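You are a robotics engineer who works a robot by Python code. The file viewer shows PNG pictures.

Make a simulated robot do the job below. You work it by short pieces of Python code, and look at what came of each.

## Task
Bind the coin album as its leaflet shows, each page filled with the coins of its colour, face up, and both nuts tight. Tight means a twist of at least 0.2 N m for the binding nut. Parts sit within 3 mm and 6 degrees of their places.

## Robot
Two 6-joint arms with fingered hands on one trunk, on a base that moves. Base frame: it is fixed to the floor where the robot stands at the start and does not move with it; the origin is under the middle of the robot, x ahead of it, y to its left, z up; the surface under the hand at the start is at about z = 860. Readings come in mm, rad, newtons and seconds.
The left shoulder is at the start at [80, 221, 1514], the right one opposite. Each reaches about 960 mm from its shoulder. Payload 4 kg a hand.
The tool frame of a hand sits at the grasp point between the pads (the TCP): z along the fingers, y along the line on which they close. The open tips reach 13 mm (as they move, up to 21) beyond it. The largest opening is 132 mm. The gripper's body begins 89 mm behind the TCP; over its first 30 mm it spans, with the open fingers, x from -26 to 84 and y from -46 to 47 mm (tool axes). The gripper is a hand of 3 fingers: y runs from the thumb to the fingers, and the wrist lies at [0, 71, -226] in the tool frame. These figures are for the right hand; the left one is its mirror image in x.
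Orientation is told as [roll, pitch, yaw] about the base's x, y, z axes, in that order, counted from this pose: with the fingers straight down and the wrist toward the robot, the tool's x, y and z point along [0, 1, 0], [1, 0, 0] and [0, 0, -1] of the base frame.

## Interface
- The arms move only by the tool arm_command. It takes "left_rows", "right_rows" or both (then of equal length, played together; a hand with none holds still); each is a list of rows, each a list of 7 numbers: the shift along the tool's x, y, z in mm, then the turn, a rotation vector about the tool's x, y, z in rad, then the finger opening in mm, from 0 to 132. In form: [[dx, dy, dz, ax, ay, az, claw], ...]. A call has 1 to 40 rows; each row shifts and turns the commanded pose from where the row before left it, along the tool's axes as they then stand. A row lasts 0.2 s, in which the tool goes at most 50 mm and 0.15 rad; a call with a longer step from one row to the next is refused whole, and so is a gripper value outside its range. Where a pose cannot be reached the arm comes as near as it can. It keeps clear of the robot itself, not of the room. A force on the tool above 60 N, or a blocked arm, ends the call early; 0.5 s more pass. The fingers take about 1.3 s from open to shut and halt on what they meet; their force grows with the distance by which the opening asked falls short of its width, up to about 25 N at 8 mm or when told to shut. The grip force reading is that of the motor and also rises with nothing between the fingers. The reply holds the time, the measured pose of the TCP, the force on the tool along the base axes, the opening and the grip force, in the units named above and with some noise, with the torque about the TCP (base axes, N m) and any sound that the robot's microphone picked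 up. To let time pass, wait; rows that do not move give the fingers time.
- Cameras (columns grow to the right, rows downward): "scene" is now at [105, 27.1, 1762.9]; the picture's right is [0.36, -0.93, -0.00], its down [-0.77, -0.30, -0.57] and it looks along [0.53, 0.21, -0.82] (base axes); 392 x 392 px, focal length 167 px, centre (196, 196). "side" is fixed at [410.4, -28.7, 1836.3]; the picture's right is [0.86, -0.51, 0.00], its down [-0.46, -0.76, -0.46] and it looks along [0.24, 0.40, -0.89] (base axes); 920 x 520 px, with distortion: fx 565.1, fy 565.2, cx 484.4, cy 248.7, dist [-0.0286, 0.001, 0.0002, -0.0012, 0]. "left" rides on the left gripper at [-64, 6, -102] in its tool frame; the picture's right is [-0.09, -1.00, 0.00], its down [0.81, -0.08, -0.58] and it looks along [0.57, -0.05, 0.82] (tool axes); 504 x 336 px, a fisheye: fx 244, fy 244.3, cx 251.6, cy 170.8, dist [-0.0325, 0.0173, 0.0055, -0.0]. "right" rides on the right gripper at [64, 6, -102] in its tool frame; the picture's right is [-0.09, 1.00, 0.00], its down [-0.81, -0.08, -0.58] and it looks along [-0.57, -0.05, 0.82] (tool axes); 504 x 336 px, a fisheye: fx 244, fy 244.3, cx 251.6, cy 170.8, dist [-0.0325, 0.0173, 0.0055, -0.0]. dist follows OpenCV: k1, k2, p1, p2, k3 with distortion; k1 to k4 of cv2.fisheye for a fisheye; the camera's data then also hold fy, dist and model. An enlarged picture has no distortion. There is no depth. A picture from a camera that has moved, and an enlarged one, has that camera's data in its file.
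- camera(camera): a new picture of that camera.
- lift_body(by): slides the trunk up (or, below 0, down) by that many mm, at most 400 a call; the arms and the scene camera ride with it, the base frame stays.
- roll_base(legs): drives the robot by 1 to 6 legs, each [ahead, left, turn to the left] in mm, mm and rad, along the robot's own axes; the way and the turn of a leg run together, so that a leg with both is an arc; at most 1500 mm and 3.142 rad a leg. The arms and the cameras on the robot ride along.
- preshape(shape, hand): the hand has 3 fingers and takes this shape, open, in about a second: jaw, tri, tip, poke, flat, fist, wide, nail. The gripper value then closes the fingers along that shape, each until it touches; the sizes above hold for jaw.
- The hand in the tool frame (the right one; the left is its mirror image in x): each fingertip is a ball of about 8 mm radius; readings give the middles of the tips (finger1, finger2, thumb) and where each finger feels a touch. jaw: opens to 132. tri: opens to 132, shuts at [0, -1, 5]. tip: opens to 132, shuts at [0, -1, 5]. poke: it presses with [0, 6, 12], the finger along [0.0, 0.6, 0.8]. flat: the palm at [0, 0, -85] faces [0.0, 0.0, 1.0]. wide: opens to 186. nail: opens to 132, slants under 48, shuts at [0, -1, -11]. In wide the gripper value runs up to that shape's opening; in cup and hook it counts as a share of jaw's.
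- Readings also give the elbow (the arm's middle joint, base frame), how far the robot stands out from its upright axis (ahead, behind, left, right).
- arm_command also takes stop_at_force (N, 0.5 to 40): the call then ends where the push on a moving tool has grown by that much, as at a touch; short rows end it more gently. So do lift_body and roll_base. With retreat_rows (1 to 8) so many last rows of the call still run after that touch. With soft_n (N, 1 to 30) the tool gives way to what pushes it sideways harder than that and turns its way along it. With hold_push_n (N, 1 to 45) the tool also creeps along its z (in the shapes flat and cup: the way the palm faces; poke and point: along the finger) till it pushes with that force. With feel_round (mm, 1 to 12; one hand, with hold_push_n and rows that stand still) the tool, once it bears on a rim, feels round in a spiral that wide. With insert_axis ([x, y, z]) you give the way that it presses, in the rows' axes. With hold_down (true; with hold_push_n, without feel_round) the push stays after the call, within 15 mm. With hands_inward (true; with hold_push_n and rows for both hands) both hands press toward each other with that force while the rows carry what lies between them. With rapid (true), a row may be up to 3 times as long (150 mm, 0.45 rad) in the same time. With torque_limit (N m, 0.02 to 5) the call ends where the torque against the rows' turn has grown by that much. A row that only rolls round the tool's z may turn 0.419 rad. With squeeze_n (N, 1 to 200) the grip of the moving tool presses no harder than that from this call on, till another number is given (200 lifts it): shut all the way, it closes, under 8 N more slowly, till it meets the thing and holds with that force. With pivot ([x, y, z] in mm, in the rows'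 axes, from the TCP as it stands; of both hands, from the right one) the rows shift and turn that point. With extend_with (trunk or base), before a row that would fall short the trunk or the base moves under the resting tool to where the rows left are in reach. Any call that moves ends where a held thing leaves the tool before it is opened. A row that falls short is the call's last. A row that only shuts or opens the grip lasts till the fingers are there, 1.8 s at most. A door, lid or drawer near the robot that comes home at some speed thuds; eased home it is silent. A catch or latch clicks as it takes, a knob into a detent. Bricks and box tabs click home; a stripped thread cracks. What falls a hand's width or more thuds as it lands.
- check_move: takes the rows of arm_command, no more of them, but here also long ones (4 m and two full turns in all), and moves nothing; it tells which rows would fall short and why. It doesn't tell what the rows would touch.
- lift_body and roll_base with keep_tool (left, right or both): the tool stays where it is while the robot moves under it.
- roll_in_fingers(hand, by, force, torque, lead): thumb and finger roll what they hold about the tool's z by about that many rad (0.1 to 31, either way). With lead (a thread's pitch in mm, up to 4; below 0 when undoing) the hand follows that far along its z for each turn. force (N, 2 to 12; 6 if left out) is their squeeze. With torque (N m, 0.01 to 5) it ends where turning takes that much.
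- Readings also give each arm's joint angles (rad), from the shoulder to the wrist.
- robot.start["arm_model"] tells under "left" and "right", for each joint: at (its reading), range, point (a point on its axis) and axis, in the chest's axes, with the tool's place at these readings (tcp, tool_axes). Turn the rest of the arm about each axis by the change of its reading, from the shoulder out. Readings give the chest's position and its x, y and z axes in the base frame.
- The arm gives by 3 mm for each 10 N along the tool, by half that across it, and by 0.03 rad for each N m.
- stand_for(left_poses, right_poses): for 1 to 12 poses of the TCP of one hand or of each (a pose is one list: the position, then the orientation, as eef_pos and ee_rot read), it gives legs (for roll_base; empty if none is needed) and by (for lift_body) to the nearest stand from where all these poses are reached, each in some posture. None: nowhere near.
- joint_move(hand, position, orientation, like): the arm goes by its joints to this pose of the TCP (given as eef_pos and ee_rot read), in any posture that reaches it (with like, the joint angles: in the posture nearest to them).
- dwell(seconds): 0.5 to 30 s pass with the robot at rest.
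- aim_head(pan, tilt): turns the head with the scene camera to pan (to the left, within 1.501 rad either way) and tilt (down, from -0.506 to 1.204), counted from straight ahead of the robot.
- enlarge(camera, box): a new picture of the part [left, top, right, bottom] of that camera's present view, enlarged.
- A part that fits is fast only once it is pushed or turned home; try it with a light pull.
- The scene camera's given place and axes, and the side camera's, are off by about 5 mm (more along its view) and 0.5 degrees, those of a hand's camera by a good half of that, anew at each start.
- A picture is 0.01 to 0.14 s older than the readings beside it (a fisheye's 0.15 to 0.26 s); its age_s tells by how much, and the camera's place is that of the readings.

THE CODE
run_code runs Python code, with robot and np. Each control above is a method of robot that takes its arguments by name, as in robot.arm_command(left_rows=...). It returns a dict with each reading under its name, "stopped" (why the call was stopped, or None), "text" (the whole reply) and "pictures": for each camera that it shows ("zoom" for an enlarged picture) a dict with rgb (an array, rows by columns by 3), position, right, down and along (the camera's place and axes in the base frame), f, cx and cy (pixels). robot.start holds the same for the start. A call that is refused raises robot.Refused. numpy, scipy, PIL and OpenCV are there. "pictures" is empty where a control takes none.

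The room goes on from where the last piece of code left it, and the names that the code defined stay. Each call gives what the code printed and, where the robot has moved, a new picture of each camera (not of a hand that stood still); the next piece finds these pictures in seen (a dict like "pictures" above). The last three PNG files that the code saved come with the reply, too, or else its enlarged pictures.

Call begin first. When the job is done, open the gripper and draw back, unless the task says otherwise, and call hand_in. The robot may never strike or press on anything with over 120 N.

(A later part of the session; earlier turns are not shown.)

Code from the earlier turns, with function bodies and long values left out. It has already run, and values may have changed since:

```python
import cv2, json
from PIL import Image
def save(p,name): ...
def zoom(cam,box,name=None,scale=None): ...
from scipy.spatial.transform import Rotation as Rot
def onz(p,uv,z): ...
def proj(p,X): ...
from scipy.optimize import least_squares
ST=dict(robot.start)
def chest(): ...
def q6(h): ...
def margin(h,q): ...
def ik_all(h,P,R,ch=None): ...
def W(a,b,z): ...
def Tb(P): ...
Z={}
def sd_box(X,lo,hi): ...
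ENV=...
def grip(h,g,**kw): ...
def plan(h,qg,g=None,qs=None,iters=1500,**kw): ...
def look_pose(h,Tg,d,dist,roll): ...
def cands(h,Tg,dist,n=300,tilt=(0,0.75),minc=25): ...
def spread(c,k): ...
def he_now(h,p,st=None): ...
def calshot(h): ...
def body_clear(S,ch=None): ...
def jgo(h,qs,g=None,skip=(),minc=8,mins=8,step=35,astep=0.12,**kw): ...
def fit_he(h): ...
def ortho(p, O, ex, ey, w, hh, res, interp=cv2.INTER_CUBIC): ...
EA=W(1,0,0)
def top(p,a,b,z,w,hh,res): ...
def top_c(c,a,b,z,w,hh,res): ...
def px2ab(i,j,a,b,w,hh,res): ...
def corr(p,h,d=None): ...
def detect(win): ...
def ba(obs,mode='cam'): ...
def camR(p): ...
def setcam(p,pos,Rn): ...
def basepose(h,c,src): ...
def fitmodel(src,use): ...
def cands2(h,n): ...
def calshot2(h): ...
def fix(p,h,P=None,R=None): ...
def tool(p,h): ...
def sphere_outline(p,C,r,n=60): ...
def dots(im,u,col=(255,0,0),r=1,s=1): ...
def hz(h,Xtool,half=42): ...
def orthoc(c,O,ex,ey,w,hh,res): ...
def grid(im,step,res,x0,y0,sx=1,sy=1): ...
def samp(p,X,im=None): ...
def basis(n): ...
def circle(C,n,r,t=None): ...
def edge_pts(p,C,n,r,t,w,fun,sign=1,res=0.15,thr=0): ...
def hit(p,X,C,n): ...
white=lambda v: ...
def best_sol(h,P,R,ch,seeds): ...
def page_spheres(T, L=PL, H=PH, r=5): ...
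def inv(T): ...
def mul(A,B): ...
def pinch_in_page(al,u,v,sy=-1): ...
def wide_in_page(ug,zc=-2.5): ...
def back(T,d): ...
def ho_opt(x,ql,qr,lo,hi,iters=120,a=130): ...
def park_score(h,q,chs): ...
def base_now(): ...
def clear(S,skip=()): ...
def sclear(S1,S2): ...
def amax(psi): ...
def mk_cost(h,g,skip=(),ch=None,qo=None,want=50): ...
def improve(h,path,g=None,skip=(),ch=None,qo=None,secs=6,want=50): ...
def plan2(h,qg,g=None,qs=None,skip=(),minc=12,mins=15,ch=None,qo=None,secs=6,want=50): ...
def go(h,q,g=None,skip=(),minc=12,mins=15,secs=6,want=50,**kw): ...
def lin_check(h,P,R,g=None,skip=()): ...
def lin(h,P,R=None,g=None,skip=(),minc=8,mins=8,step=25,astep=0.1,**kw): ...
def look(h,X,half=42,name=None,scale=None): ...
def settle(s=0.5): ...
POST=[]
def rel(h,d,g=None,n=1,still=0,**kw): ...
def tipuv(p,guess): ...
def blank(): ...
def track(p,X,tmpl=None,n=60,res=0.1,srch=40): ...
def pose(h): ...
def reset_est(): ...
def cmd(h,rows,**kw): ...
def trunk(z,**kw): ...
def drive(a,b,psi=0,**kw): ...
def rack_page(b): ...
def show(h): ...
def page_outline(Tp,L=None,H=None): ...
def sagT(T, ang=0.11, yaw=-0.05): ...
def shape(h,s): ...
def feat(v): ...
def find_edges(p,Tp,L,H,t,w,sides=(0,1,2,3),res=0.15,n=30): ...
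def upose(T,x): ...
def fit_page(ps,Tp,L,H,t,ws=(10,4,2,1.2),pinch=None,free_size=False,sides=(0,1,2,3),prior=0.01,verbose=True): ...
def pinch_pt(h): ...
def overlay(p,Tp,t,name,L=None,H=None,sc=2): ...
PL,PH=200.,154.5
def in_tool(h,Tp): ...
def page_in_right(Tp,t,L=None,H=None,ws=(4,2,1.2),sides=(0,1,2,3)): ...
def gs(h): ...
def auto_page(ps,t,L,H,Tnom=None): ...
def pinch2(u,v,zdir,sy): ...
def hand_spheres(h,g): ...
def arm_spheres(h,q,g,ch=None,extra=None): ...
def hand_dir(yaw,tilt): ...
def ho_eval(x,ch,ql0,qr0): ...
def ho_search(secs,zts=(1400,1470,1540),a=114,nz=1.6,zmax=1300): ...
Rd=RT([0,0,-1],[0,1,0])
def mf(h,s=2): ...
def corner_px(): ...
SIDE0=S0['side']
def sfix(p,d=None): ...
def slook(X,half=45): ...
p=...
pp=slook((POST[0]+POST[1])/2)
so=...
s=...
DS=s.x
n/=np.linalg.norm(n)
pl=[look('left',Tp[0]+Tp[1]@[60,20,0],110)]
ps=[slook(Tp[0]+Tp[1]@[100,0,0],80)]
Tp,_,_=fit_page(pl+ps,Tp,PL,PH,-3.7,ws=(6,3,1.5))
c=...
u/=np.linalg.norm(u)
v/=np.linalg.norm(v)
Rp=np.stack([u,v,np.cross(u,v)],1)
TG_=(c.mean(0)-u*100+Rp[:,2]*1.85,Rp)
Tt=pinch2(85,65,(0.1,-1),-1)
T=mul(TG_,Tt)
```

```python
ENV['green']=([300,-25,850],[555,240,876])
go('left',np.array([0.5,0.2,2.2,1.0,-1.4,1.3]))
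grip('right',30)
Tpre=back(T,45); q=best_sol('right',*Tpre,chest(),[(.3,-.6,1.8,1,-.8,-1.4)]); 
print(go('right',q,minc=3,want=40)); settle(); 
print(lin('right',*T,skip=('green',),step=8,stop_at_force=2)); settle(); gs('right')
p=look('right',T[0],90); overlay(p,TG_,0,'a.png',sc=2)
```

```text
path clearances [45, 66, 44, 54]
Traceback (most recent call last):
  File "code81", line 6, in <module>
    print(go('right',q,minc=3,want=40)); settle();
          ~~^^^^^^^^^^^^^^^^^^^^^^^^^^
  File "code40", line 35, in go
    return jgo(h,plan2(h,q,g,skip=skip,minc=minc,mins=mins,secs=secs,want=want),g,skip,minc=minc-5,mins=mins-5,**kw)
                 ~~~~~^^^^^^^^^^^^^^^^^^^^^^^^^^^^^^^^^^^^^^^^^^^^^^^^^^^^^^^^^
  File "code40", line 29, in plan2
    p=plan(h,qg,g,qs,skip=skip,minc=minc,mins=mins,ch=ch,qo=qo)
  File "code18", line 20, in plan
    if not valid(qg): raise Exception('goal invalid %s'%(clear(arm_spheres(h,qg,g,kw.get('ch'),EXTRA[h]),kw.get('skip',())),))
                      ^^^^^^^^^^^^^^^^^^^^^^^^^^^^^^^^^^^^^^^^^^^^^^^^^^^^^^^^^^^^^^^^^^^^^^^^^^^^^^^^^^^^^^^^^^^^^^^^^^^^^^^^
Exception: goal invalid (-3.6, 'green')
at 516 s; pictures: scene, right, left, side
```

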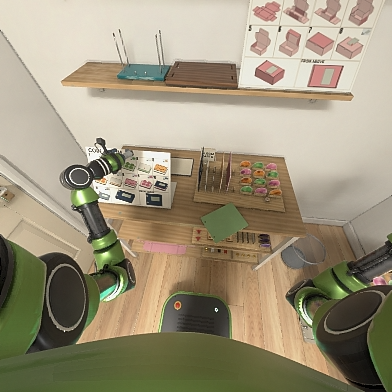

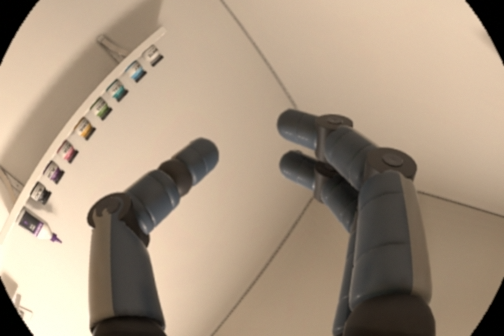

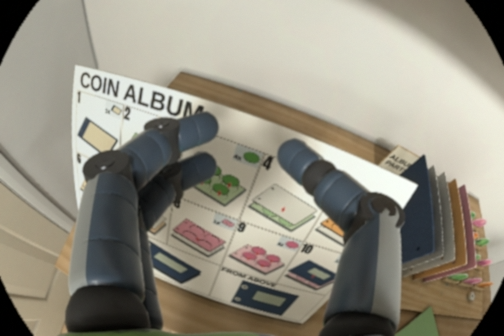

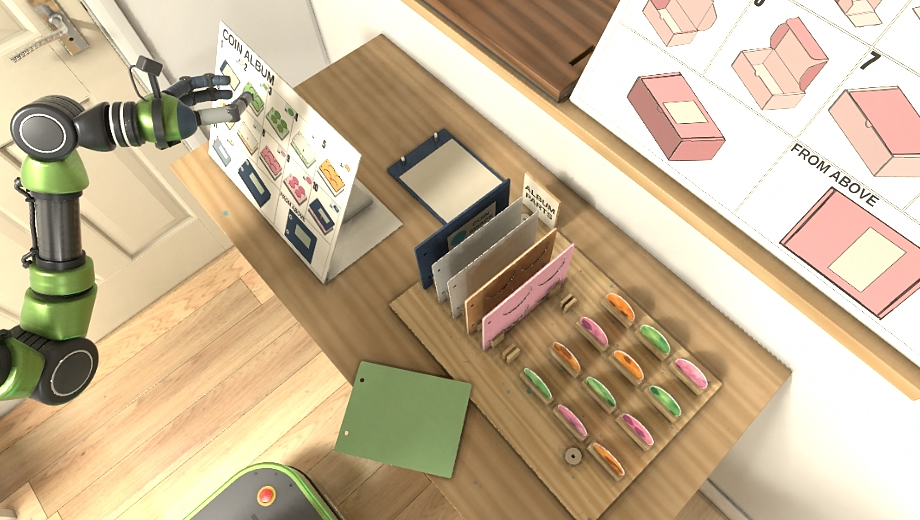

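```python
del ENV['green']
PLATES={'green':(TG_,PL,PH)}
_clear0=clear
def clear(S,skip=()):
    c=_clear0(S,skip)
    for k,(T_,L,H) in PLATES.items():
        if k in skip: continue
        d=float((sd_box((S[:,:3]-T_[0])@T_[1],[0,-H/2,-2],[L,H/2,2])-S[:,3]).min())
        if d<c[0]: c=(round(d,1),k)
    return c
Tpre=back(T,50); q=best_sol('right',*Tpre,chest(),[(.3,-.6,1.8,1,-.8,-1.4)]); 
print(go('right',q,minc=12,want=40)); settle(); 
print(lin('right',*T,skip=('green',),step=8,stop_at_force=2)); settle(); gs('right')
p=look('right',T[0],90); overlay(p,TG_,0,'a.png',sc=2)
```

```text
path clearances [270, 171, 105, 41, 19]
Traceback (most recent call last):
  File "code82", line 13, in <module>
    print(go('right',q,minc=12,want=40)); settle();
          ~~^^^^^^^^^^^^^^^^^^^^^^^^^^^
  File "code40", line 35, in go
    return jgo(h,plan2(h,q,g,skip=skip,minc=minc,mins=mins,secs=secs,want=want),g,skip,minc=minc-5,mins=mins-5,**kw)
  File "code21", line 15, in jgo
    if 'every row is in reach' not in t: raise Exception(t)
                                         ^^^^^^^^^^^^^^^^^^
Exception: right hand would fall short: row 24, 25, 26, 27, 28, 29, 30 (row 24: the arm would meet the robot's body; short by 23.0 mm and 0.035 rad; the last pose is in reach with the trunk moved by 150.0 mm; with extend_with the robot looks for a place from which the rows are in reach)
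right fingertips at the last pose, as now bent (base frame): [[296.0, 144.0, 877.0], [311.0, 125.0, 879.0], [305.0, 134.0, 832.0]]
at 516 s; pictures: scene, side
```

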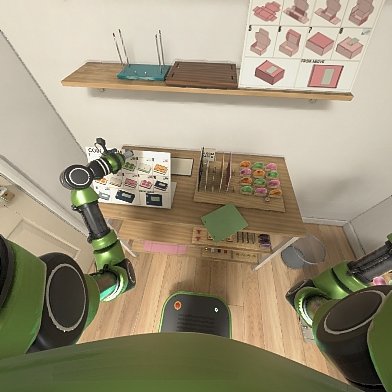

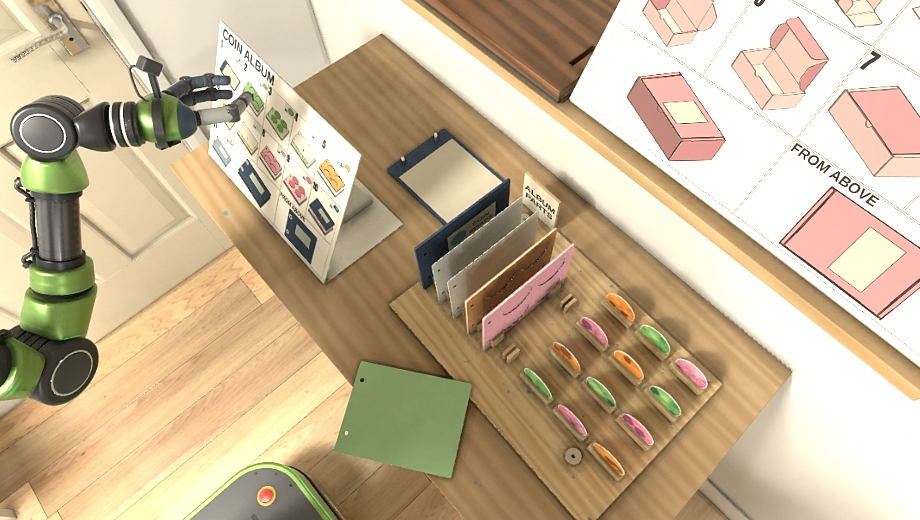

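```python
def body_clear(S,ch=None):
    cp,cR=ch or chest(); X=(S[:-3,:3]-cp)@cR; r=S[:-3,3]
    return min((sd_box(X,[-200,-150,-220],[120,150,330])-r).min(),(sd_box(X,[-260,-110,-900],[60,110,-220])-r).min())
drive(-180,210)
q=best_sol('right',*Tpre,chest(),[(.3,-.4,1.8,1,-.8,-1.4)]); print(q.round(2),body_clear(arm_spheres('right',q,30)))
print(go('right',q,minc=12,want=40)); settle(); 
print(lin('right',*T,skip=('green',),step=8,stop_at_force=2)); settle(); gs('right')
p=look('right',T[0],90); overlay(p,TG_,0,'a.png',sc=2)
```

```text
base (array([-178.181,  210.328, 1401.01 ]), np.float64(-0.000534040637472255)) [-218.1, 163.4, 0.225] None
[ 0.17 -0.37  1.69  0.85 -0.7  -1.18] 18.00775155800767
path clearances [306, 200, 130, 14]
((13.9, 'green'), 343.0, 0.26)
((15.1, 'table'), 344.3, 0.81)
w 29.1 g 0.1 tips [[12.2, 22.0, 6.1], [-12.8, 22.7, 4.8], [-0.3, -24.1, 4.6]] touch None F [-0.3, 0.1, 0.1]
at 529 s; pictures: scene, right, left, side, a.png
```

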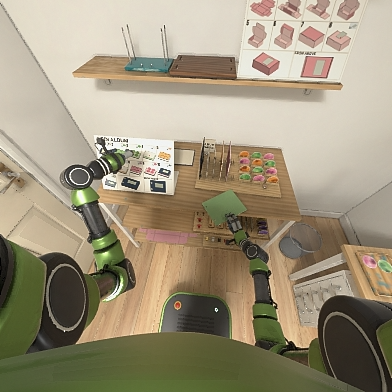

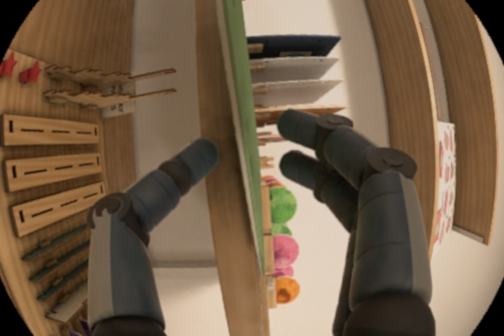

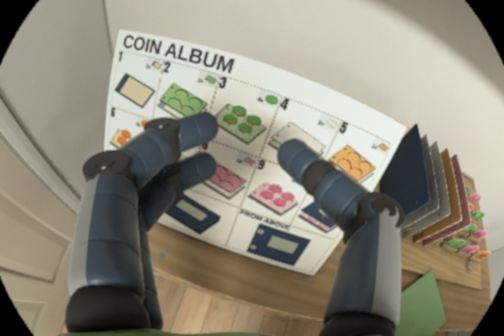

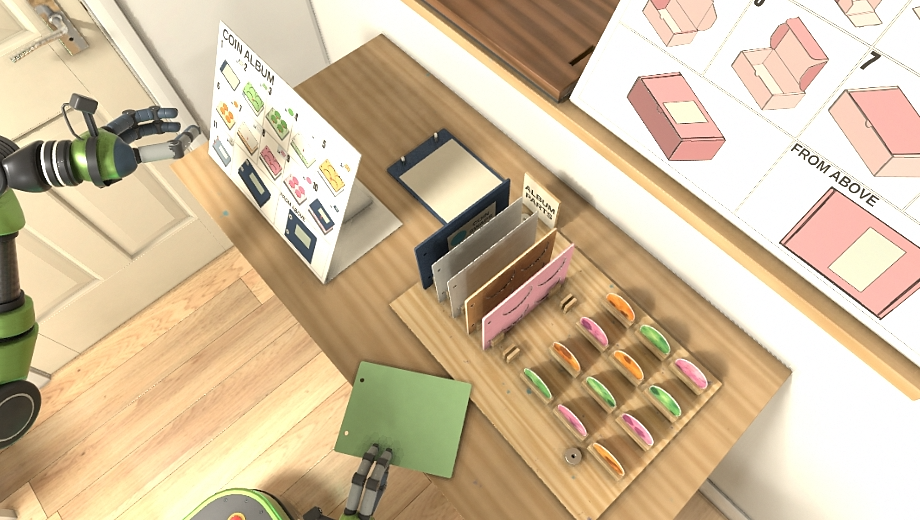

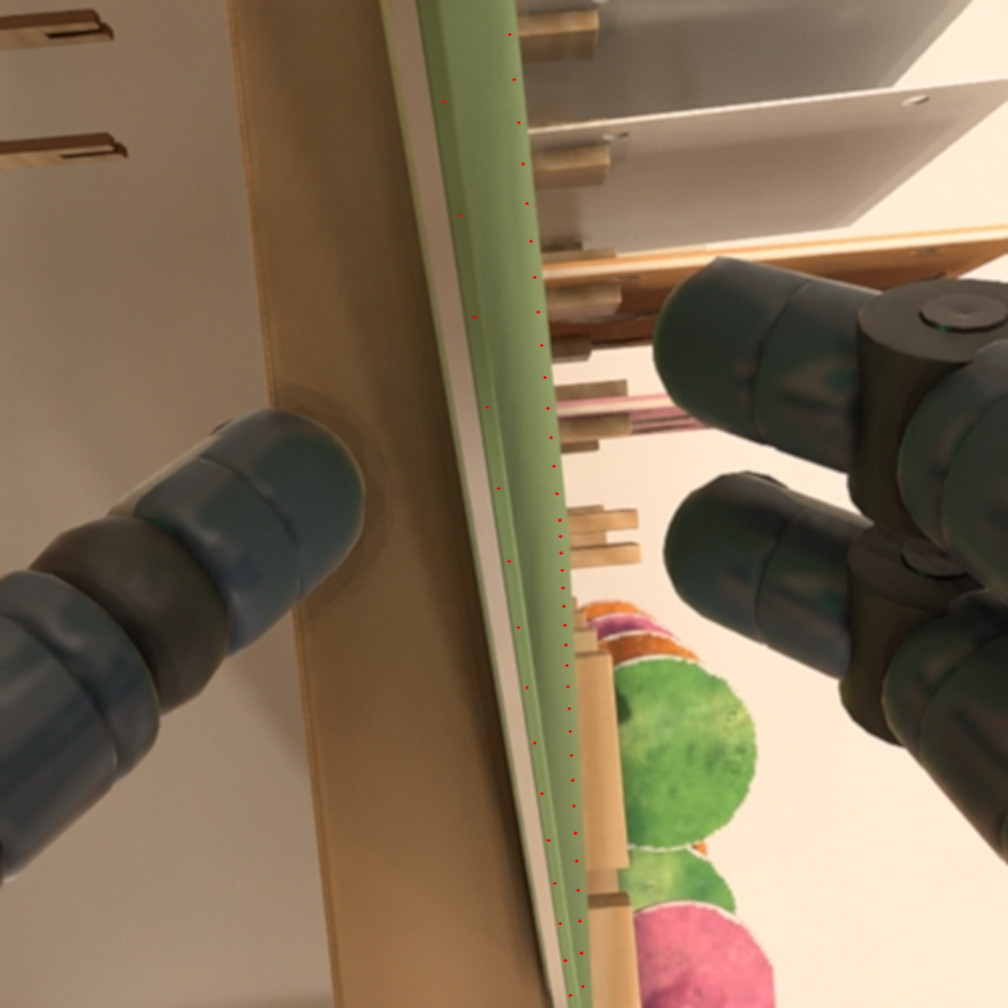

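```python
Tt=pinch2(96,65,(0.05,-1),-1); T=mul(TG_,Tt); T=(T[0]-[0,0,1.4],T[1])
lin('right',*T,skip=('green',),minc=5); grip('right',0); settle(); gs('right')
def edge_on(h,name=None,X=(0,0,60),half=110):
    P,R=pose(h); p=tool(hz(h,np.array(X,float),half),h); im=cv2.resize(p['rgb'],None,fx=1.5,fy=1.5)
    return p,im
ims=[]
for dz in(8,12,15):
    rel('right',[0,0,dz],n=5); settle(); gs('right'); print(ST['right_mean force'],ST['right_wrist_torque'])
    ims.append(cv2.resize(look('right',pose('right')[0],110)['rgb'],(420,420)))
Image.fromarray(np.hstack(ims)).save('a.png')
```

```text
w 3.4 g 24.7 tips [[12.1, 8.0, 3.1], [-11.2, 6.4, 5.5], [0.0, -7.9, 1.9]] touch [[11.1, 2.1, 4.1], [-12.6, 1.7, 5.6], [0.0, -2.3, 1.3]] F [0.8, 0.7, 3.1]
w 3.1 g 25.2 tips [[12.1, 8.0, 3.1], [-11.2, 6.4, 5.5], [0.0, -7.9, 1.9]] touch [[11.1, 1.7, 3.7], [-12.4, 2.1, 4.6], [0.1, -2.2, 3.3]] F [-0.6, 0.0, 0.1]
[-0.13, -0.37, -0.21] [0.03, -0.03, 0.01]
w 3.1 g 25.6 tips [[12.1, 8.0, 3.1], [-11.2, 6.4, 5.5], [0.0, -7.9, 1.9]] touch [[11.1, 1.9, 3.5], [-12.1, 2.6, 4.1], [0.3, -2.4, 3.0]] F [0.5, 0.2, -1.1]
[-0.14, -0.04, -0.28] [0.01, 0.01, 0.03]
w 2.8 g 24.8 tips [[11.9, 7.9, 5.4], [-11.2, 6.4, 5.5], [0.0, -7.9, 1.9]] touch [[11.0, 1.7, 3.9], [-11.9, 1.3, 3.6], [-0.3, -2.0, 2.7]] F [-0.3, -0.4, -0.9]
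[0.45, 0.01, -0.48] [-0.01, 0.05, -0.02]
at 538 s; pictures: scene, right, side, a.png
```

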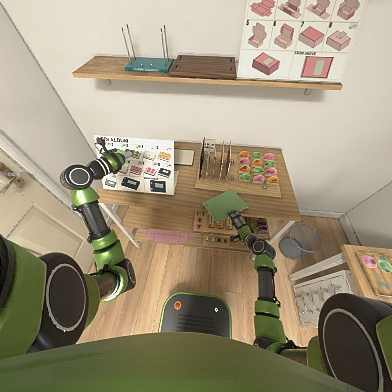

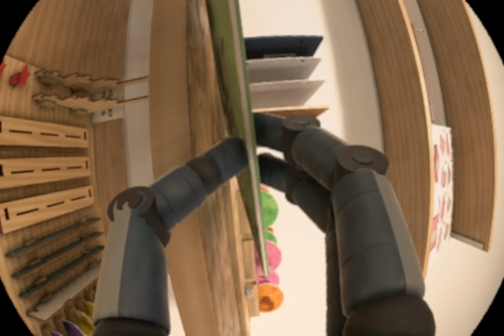

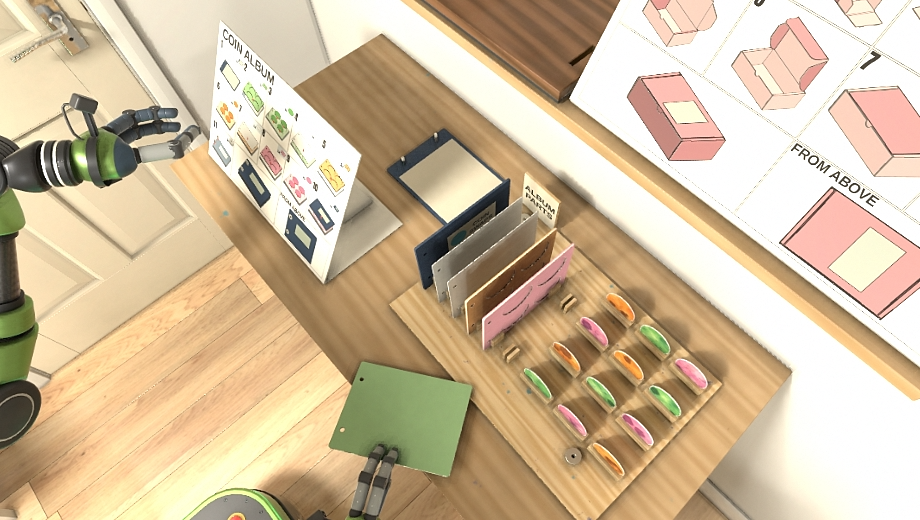

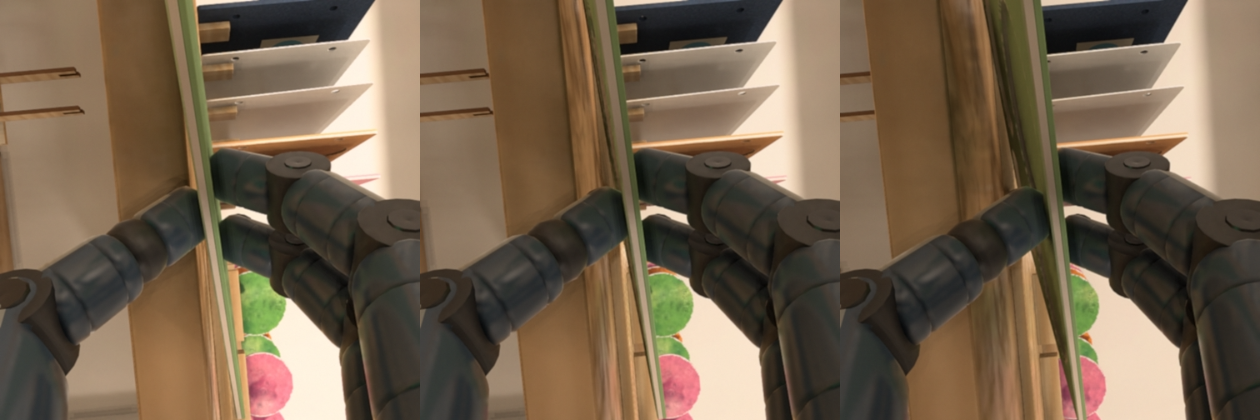

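```python
ims=[]
for dz in(12,12,12,12):
    rel('right',np.array([0,0,dz])+pose('right')[1][:,2]*3,n=5); settle(1.5); gs('right'); print(Tb(pose('right')[0]),ST['right_mean force'])
    ims.append(cv2.resize(look('right',pose('right')[0],110)['rgb'],(330,330)))
Image.fromarray(np.hstack(ims)).save('a.png')
```

```text
w 2.4 g 25.3 tips [[11.9, 7.9, 5.4], [-11.2, 6.4, 5.5], [0.0, -7.9, 1.9]] touch [[10.7, 2.0, 3.7], [-11.5, 2.1, 3.8], [-0.4, -1.9, 3.7]] F [-0.4, -0.7, -0.4]
[373.194  76.255 906.442] [0.19, -0.08, -0.57]
w 2.3 g 25.2 tips [[12.8, 6.5, 4.4], [-11.2, 6.4, 5.5], [0.0, -7.3, 3.0]] touch [[11.0, 0.8, 3.1], [-12.2, 1.8, 4.2], [0.0, -2.5, 3.7]] F [0.4, 0.5, -0.3]
[375.734  77.216 918.468] [0.09, 0.08, -0.77]
w 2.4 g 25.0 tips [[12.8, 6.5, 4.4], [-11.2, 6.4, 5.5], [0.0, -7.3, 3.0]] touch [[10.6, 1.0, 2.9], [-12.1, 1.2, 4.1], [-0.1, -3.9, 4.0]] F [0.6, 0.7, -0.5]
[378.419  78.599 930.642] [-0.07, 0.09, -0.56]
w 2.4 g 25.1 tips [[12.8, 6.5, 4.4], [-11.2, 6.4, 5.5], [0.0, -7.3, 3.0]] touch [[10.7, 1.1, 3.3], [-11.7, 0.8, 3.2], [0.2, -3.2, 4.5]] F [0.6, -0.3, -0.6]
[380.842  80.124 942.575] [0.09, 0.08, -0.48]
at 550 s; pictures: scene, right, side, a.png
```

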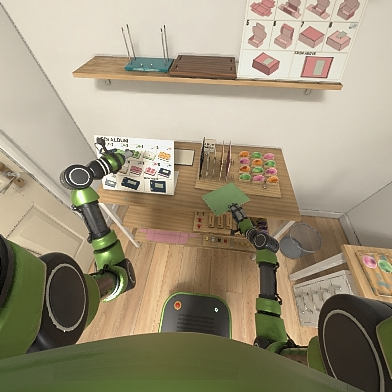

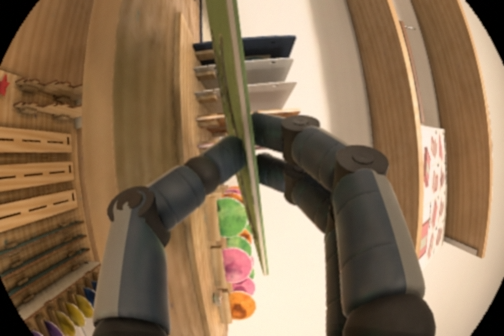

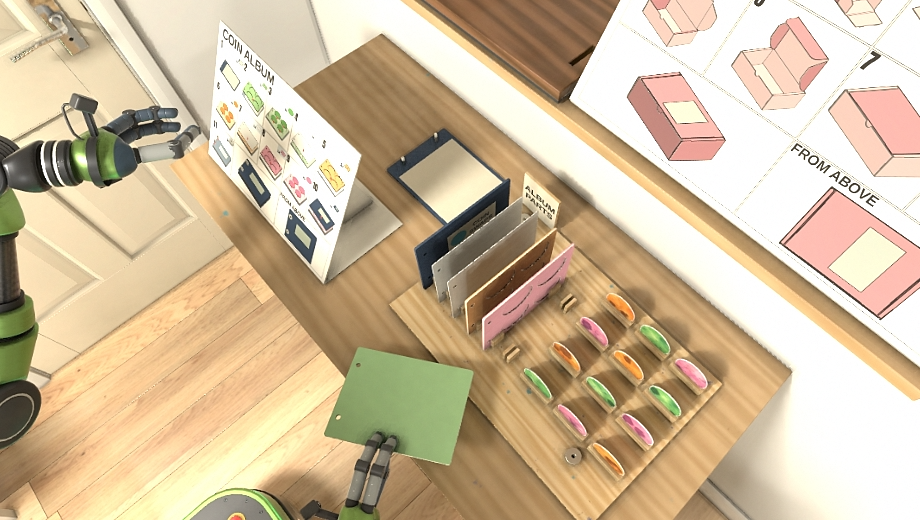

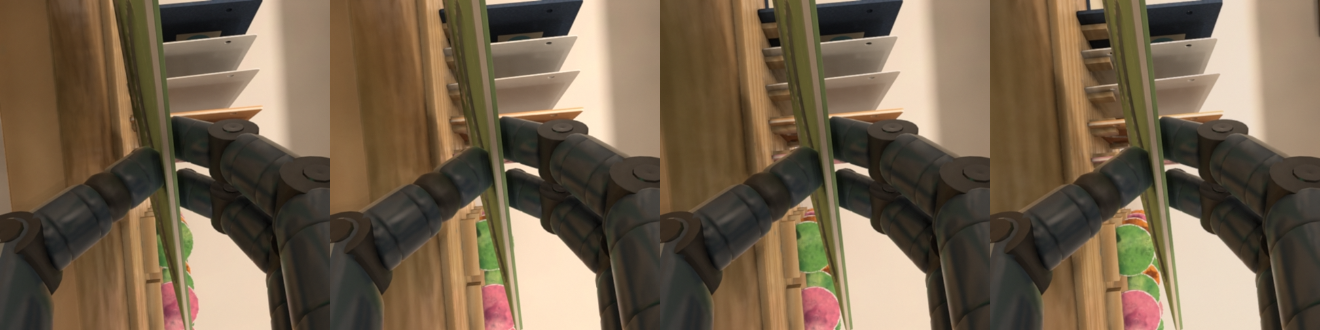

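```python
PLATES.clear()
def hinge(Tn,hx=0,hy=0,hz_=0):
    # page in the tool frame, turned about the pinch by tool-axis angles
    c=np.array([0,0,4.0]); R=Rot.from_rotvec([hx,hy,hz_]).as_matrix(); return mul((c-R@c,R),inv(Tn))
def count_in(ps,T,L,H,t,tol=0.4):
    n=0
    for p in ps:
        for sd,X in find_edges(p,T,L,H,tface(p,T,t),1.5):
            Y=(X-T[0])@T[1]; n+=abs([-Y[1]-H/2,Y[0]-L,Y[1]-H/2,-Y[0]][sd])<tol
    return n
def tface(p,T,t): return abs(t)*np.sign((p['position']-T[0])@T[1][:,2])
def measure_page(h,Tn,t,L,H,ps=None,hxs=(-0.3,-0.2,-0.1,0,0.1,0.2,0.3),hys=(0,),guess=None):
    T0=guess or mul(pose(h),inv(Tn))
    if ps is None: ps=[slook(T0[0]+T0[1]@[L/2,0,0],int(np.clip(565*135/np.linalg.norm(T0[0]-SIDE0['position']),60,150)))]
    best=None
    for T1 in ([guess] if guess else [mul(pose(h),hinge(Tn,hx,hy)) for hx in hxs for hy in hys]):
        T,_,_=fit_page(ps,T1,L,H,tface(ps[0],T1,t),ws=(7,3,1.5),pinch=(pinch_pt(h),3),verbose=False); n=count_in(ps,T,L,H,t)
        if best is None or n>best[0]: best=(n,T)
    T=best[1]; Tt=in_tool(h,T); print('inliers',best[0],'pinch in page',((pinch_pt(h)-T[0])@T[1]).round(1),'turn (tool xyz)',Rot.from_matrix(Tt[1]@Tn[1]).as_rotvec().round(3)); return T,ps
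Tp,ps=measure_page('right',Tt,3.7,PL,PH); overlay(ps[0],Tp,-3.7,'a.png',sc=1)
overlay(look('right',pose('right')[0],130),Tp,0,'b.png',sc=1.6)
```

```text
inliers 110 pinch in page [94.5 60.8  3.6] turn (tool xyz) [ 0.204 -0.007 -0.014]
at 550 s; pictures: a.png, b.png
```

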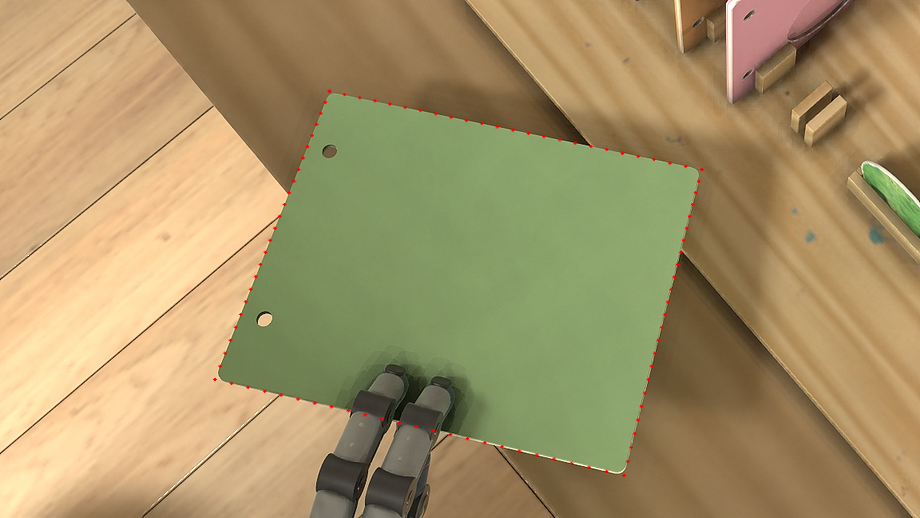

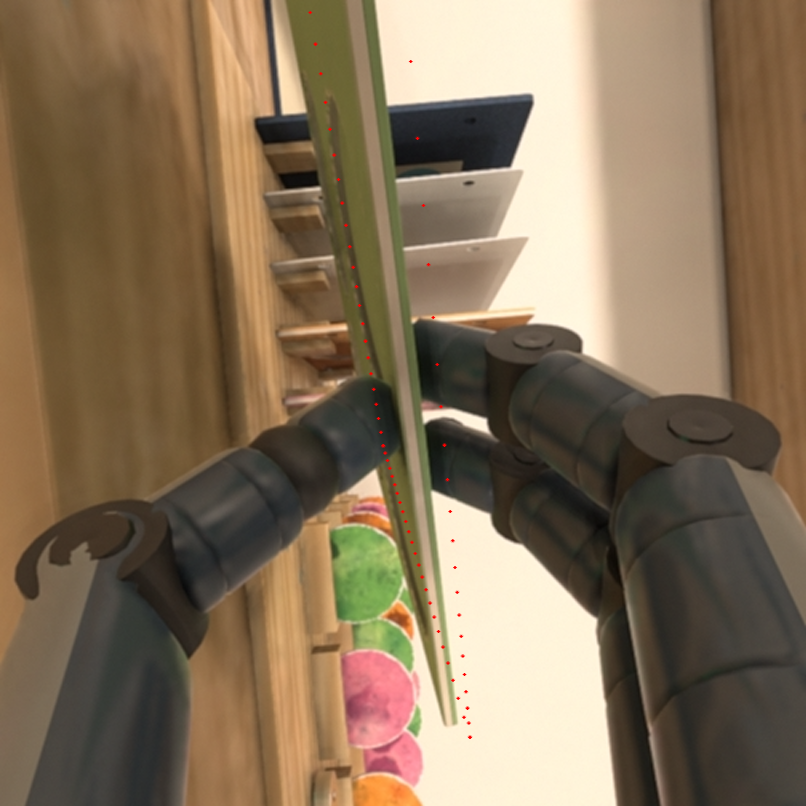

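```python
def fit_page(ps,Tp,L,H,t,ws=(10,4,2,1.2),pinch=None,free_size=False,sides=(0,1,2,3),prior=0.01,verbose=True):
    for w in ws:
        E=[(p,find_edges(p,Tp,L,H,tface(p,Tp,t),w,sides),tface(p,Tp,t)) for p in ps]; E=[(p,np.array([e[0] for e in es]),np.array([e[1] for e in es]),tt) for p,es,tt in E if len(es)]
        fs=max(0.2,w/6)
        def res(x):
            T=upose(Tp,x); l=L+x[6]*free_size;hh=H+x[7]*free_size; o=[np.zeros(0)]
            for p,sd,X,tt in E:
                Y=(hit(p,X,T[0]+T[1][:,2]*tt/2,T[1][:,2])-T[0])@T[1]
                o.append(np.choose(sd,[-Y[:,1]-hh/2,Y[:,0]-l,Y[:,1]-hh/2,-Y[:,0]]))
            o=np.concatenate(o); o=np.sign(o)*fs*np.sqrt(np.log1p((o/fs)**2))
            return np.r_[o,0 if pinch is None else (pinch[0]-T[0])@T[1][:,2]*pinch[1],x*prior]
        s=least_squares(res,np.zeros(8),diff_step=None); Tp=upose(Tp,s.x); L+=s.x[6]*free_size;H+=s.x[7]*free_size
    r=np.abs(s.fun[:-9])
    if verbose: print('fit n',len(r),'inl',(r<0.25).sum(),'med',np.median(r).round(2),'L,H',round(L,2),round(H,2))
    return Tp,L,H
T2_,L,H=fit_page(ps,Tp,PL,PH,3.7,ws=(3,1.5,1.5),pinch=(pinch_pt('right'),5),free_size=True)
print(((pinch_pt('right')-T2_[0])@T2_[1]).round(1),Rot.from_matrix(in_tool('right',T2_)[1]@Tt[1]).as_rotvec())
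overlay(look('right',pose('right')[0],130),T2_,0,'b.png',L,H,sc=1.6)
p=slook(T2_[0]+T2_[1]@[11,0,0],45)
Image.fromarray(grid(ortho(p,T2_[0]+T2_[1]@[11,0,-1.85],T2_[1][:,1],T2_[1][:,0],1100,300,0.1),5,0.1,0,11,1,1)).save('a.png')
```

```text
fit n 120 inl 108 med 0.07 L,H 201.26 154.15
[96.1 61.7  0. ] [ 0.189 -0.01  -0.026]
at 550 s; pictures: b.png, a.png
```

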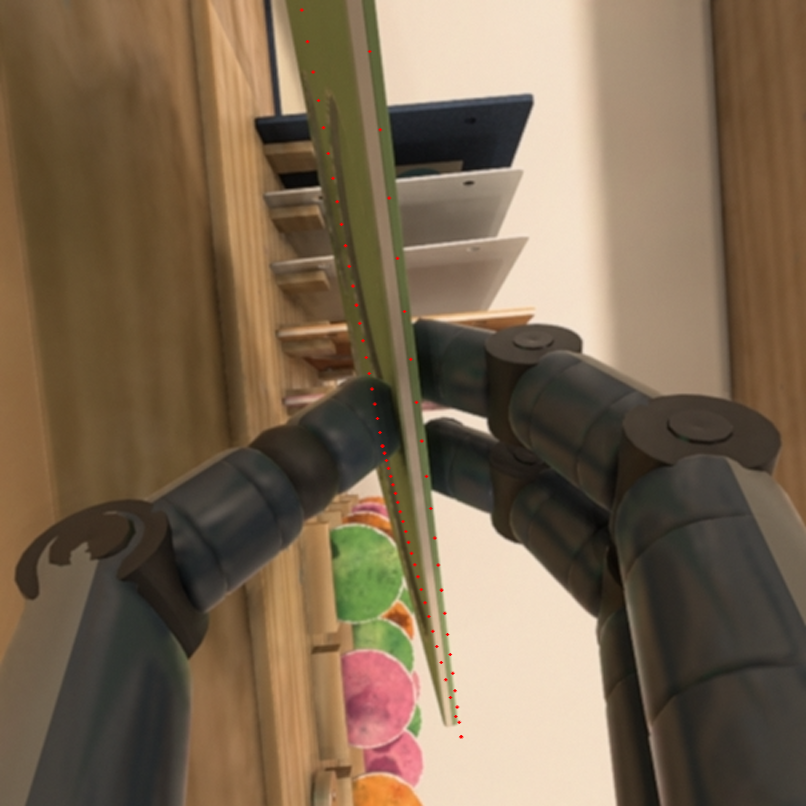

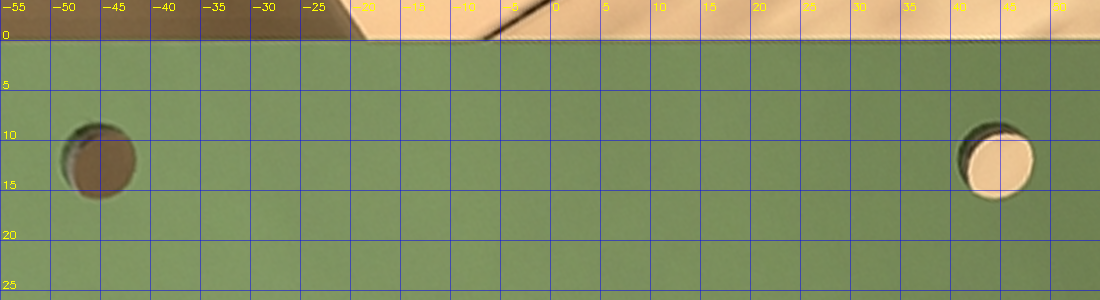

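```python
PL,PH=200.8,154.3; HOLE=np.array([[12,-45,0],[12,45,0.]]); POCK=np.array([[73,-38.1,0],[73,38.1,0],[151.5,-38.1,0],[151.5,38.1,0]])
Tp=T2_; TPL=pinch_in_page(1.25,13,15,-1)
T=mul(Tp,TPL); Tpre=back(T,50); PLATES['held']=(Tp,PL,PH)
for q in ik_all('left',*Tpre)[:2]: print(q.round(2),round(margin('left',q),2),clear(arm_spheres('left',q,30)),body_clear(arm_spheres('left',q,30)),sclear(arm_spheres('left',q,30),arm_spheres('right',q6('right'),0)))
for q in ik_all('left',*T)[:2]: print(q.round(2),round(margin('left',q),2),clear(arm_spheres('left',q,30),('held',)),body_clear(arm_spheres('left',q,30)),sclear(arm_spheres('left',q,30),arm_spheres('right',q6('right'),0)))
```

```text
[-0.27 -0.29  1.88  0.54 -0.86 -0.53] 0.69 (28.7, 'held') 53.39567219764163 100.0477908347729
[-0.27 -0.28  1.88 -2.6   0.86  2.61] 0.26 (28.7, 'held') 53.362550461048386 100.05129816067931
[-0.33 -0.16  1.77  0.48 -0.84 -0.45] 0.79 (40.7, 'table') 42.91970073952601 61.53743092328639
[-0.33 -0.16  1.77 -2.66  0.84  2.69] 0.2 (40.7, 'table') 42.901025451206095 61.534589224960676
at 550 s; pictures: none, as the robot has not moved
```

```python
grip('left',26)
q=best_sol('left',*Tpre,chest(),[(-.27,-.29,1.88,.54,-.86,-.53)]); print(go('left',q,minc=15,want=40)); settle()
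print(lin('left',*T,skip=('held',),step=8,stop_at_force=2)); settle(); gs('left')
overlay(look('left',pose('left')[0],90),Tp,0,'b.png',sc=1.6); save(slook(T[0],50),'a.png')
```

```text
path clearances [53, 36, 29]
((27.6, 'held'), 99.9, 0.36)
((42.1, 'table'), 61.3, 0.72)
w 25.0 g 0.1 tips [[-11.7, 21.1, 4.6], [11.8, 21.3, 6.2], [-0.1, -22.3, 4.6]] touch None F [0.4, -0.2, 0.7]
at 559 s; pictures: scene, left, side, b.png, a.png
```

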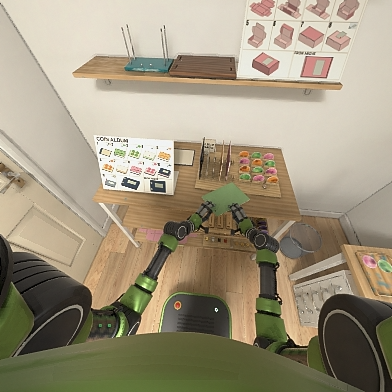

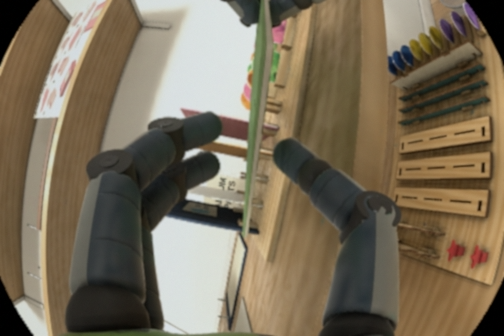

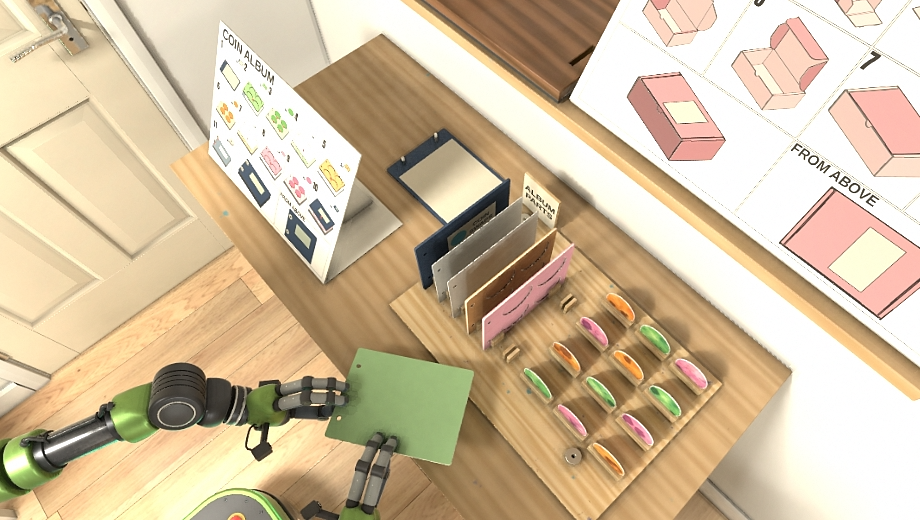

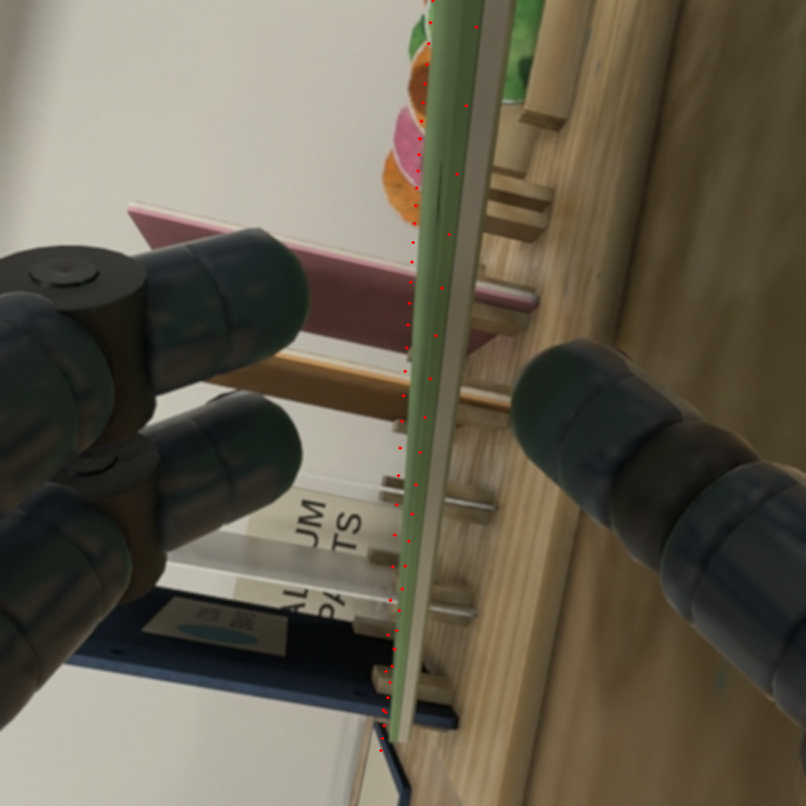

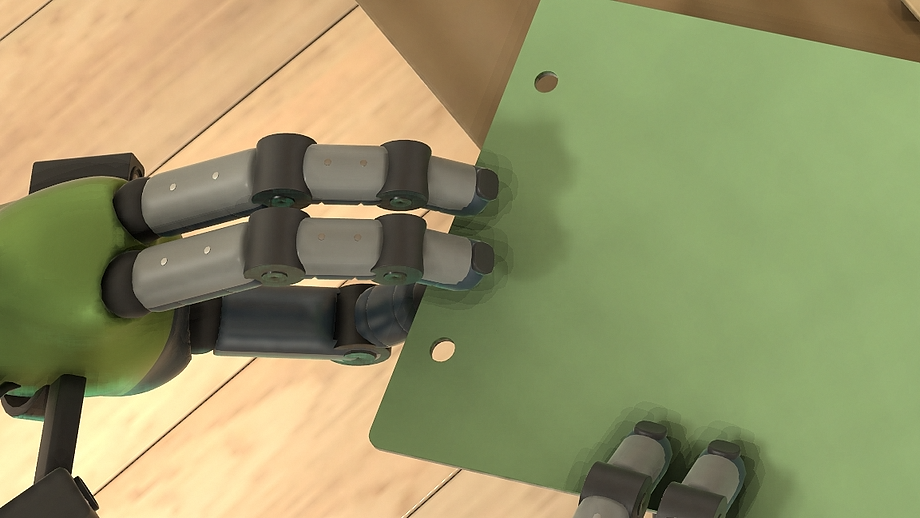

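```python
def firm(h):
    t=ST.get(h+'_touch') if h+'_touch' in ST['text'] else None
    return t is not None and all(x is not None for x in t) and ST[h+'_gripper_force']>15
P,R=pose('left'); rel('left',R@[0,-2.3,2],n=2); grip('left',0); settle(); gs('left'); gs('right')
assert firm('left')
cmd('right',[[0,0,0,0,0,0,g] for g in (6,6,10,14,14,14)]); settle(); gs('left'); gs('right')
overlay(look('left',pose('left')[0],90),Tp,0,'b.png',sc=1.6)
```

```text
w 0.0 g 24.3 tips [[-11.9, 8.2, 4.5], [11.5, 6.8, 6.2], [-0.4, -6.7, 2.9]] touch [[-11.7, 3.1, 5.2], [10.7, 1.9, 6.0], [0.1, -1.1, 4.5]] F [0.6, -1.5, 0.7]
w 2.0 g 25.0 tips [[12.8, 6.5, 4.4], [-11.7, 5.7, 4.7], [0.2, -8.4, 2.3]] touch [[11.2, 0.9, 3.3], [-11.9, 1.5, 2.8], [0.4, -2.4, 4.2]] F [-1.1, 1.7, -0.3]
w 0.0 g 25.3 tips [[-12.2, 9.1, 4.9], [12.2, 7.2, 5.1], [-0.4, -6.7, 2.9]] touch [[-12.3, 4.3, 4.2], [11.2, 1.8, 5.6], [-0.6, -1.2, 4.1]] F [0.2, -0.3, -0.2]
w 14.3 g 0.1 tips [[12.2, 12.5, 4.5], [-12.3, 12.3, 4.0], [-0.2, -14.5, 3.2]] touch [None, None, [-1.1, -7.4, 5.0]] F [-0.3, -0.6, 0.2]
at 565 s; pictures: scene, right, left, side, b.png
```

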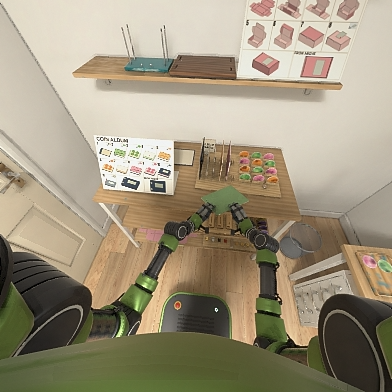

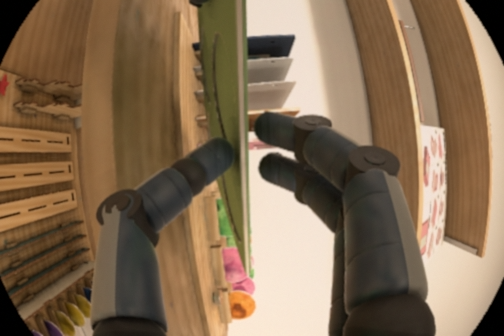

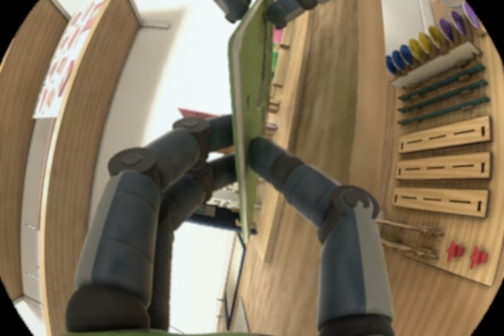

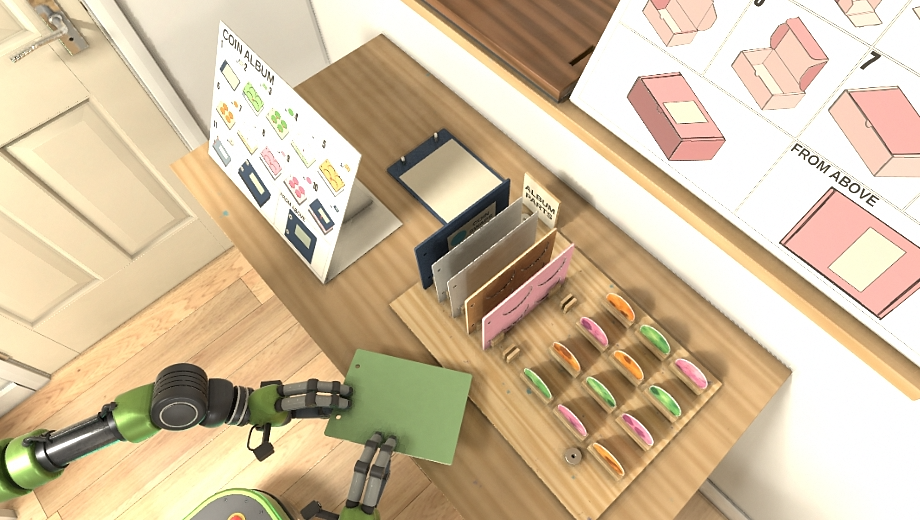

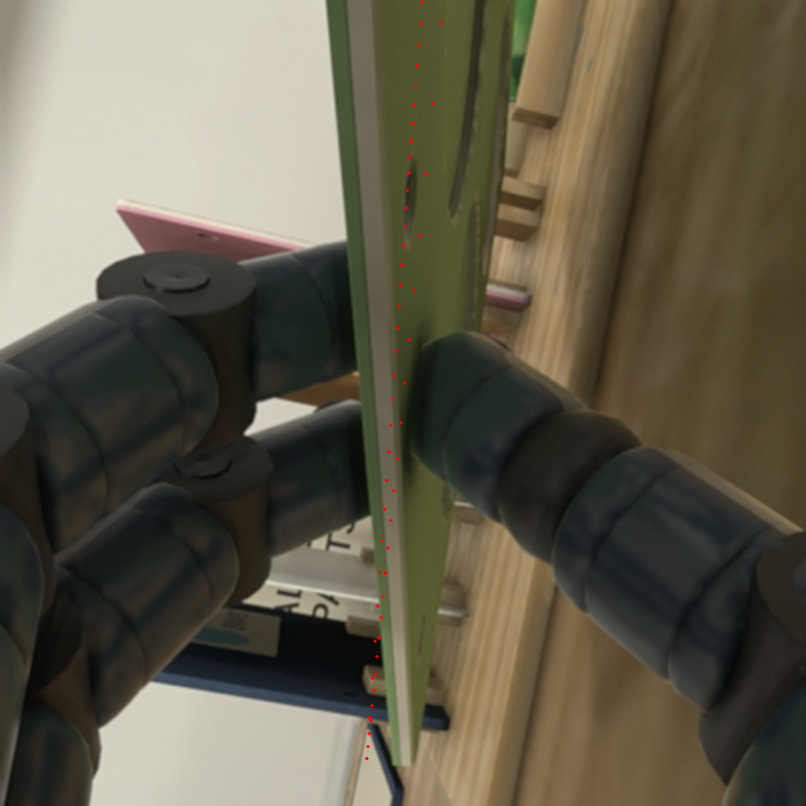

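```python
cmd('right',[[0,0,0,0,0,0,g] for g in (20,26,32,38,44,50,56,62,68,68)]); settle(); gs('left'); gs('right')
Tp,ps=measure_page('left',TPL,3.7,PL,PH,hxs=(0.1,0.2,0.3,0.4)); overlay(ps[0],Tp,-3.7,'a.png',sc=1)
print(Tb(page_outline(Tp)[::25]))
```

```text
w 0.0 g 24.8 tips [[-12.2, 9.1, 4.9], [11.4, 6.3, 5.9], [-0.4, -6.7, 2.9]] touch [[-12.7, 2.2, 4.3], [11.4, 1.4, 5.0], [-0.4, -1.4, 4.9]] F [-0.3, 0.6, 0.3]
w 67.2 g 0.1 tips [[11.8, 41.9, 5.0], [-12.3, 42.0, 4.9], [-0.4, -43.7, 3.6]] touch None F [-1.0, -0.7, 0.0]
inliers 105 pinch in page [15.1 12.7 -0. ] turn (tool xyz) [ 0.195  0.008 -0.022]
[[444.709 237.826 913.543]
 [550.425  68.959 888.469]
 [424.962 -14.511 921.642]
 [319.246 154.356 946.715]]
at 569 s; pictures: scene, right, side, a.png
```

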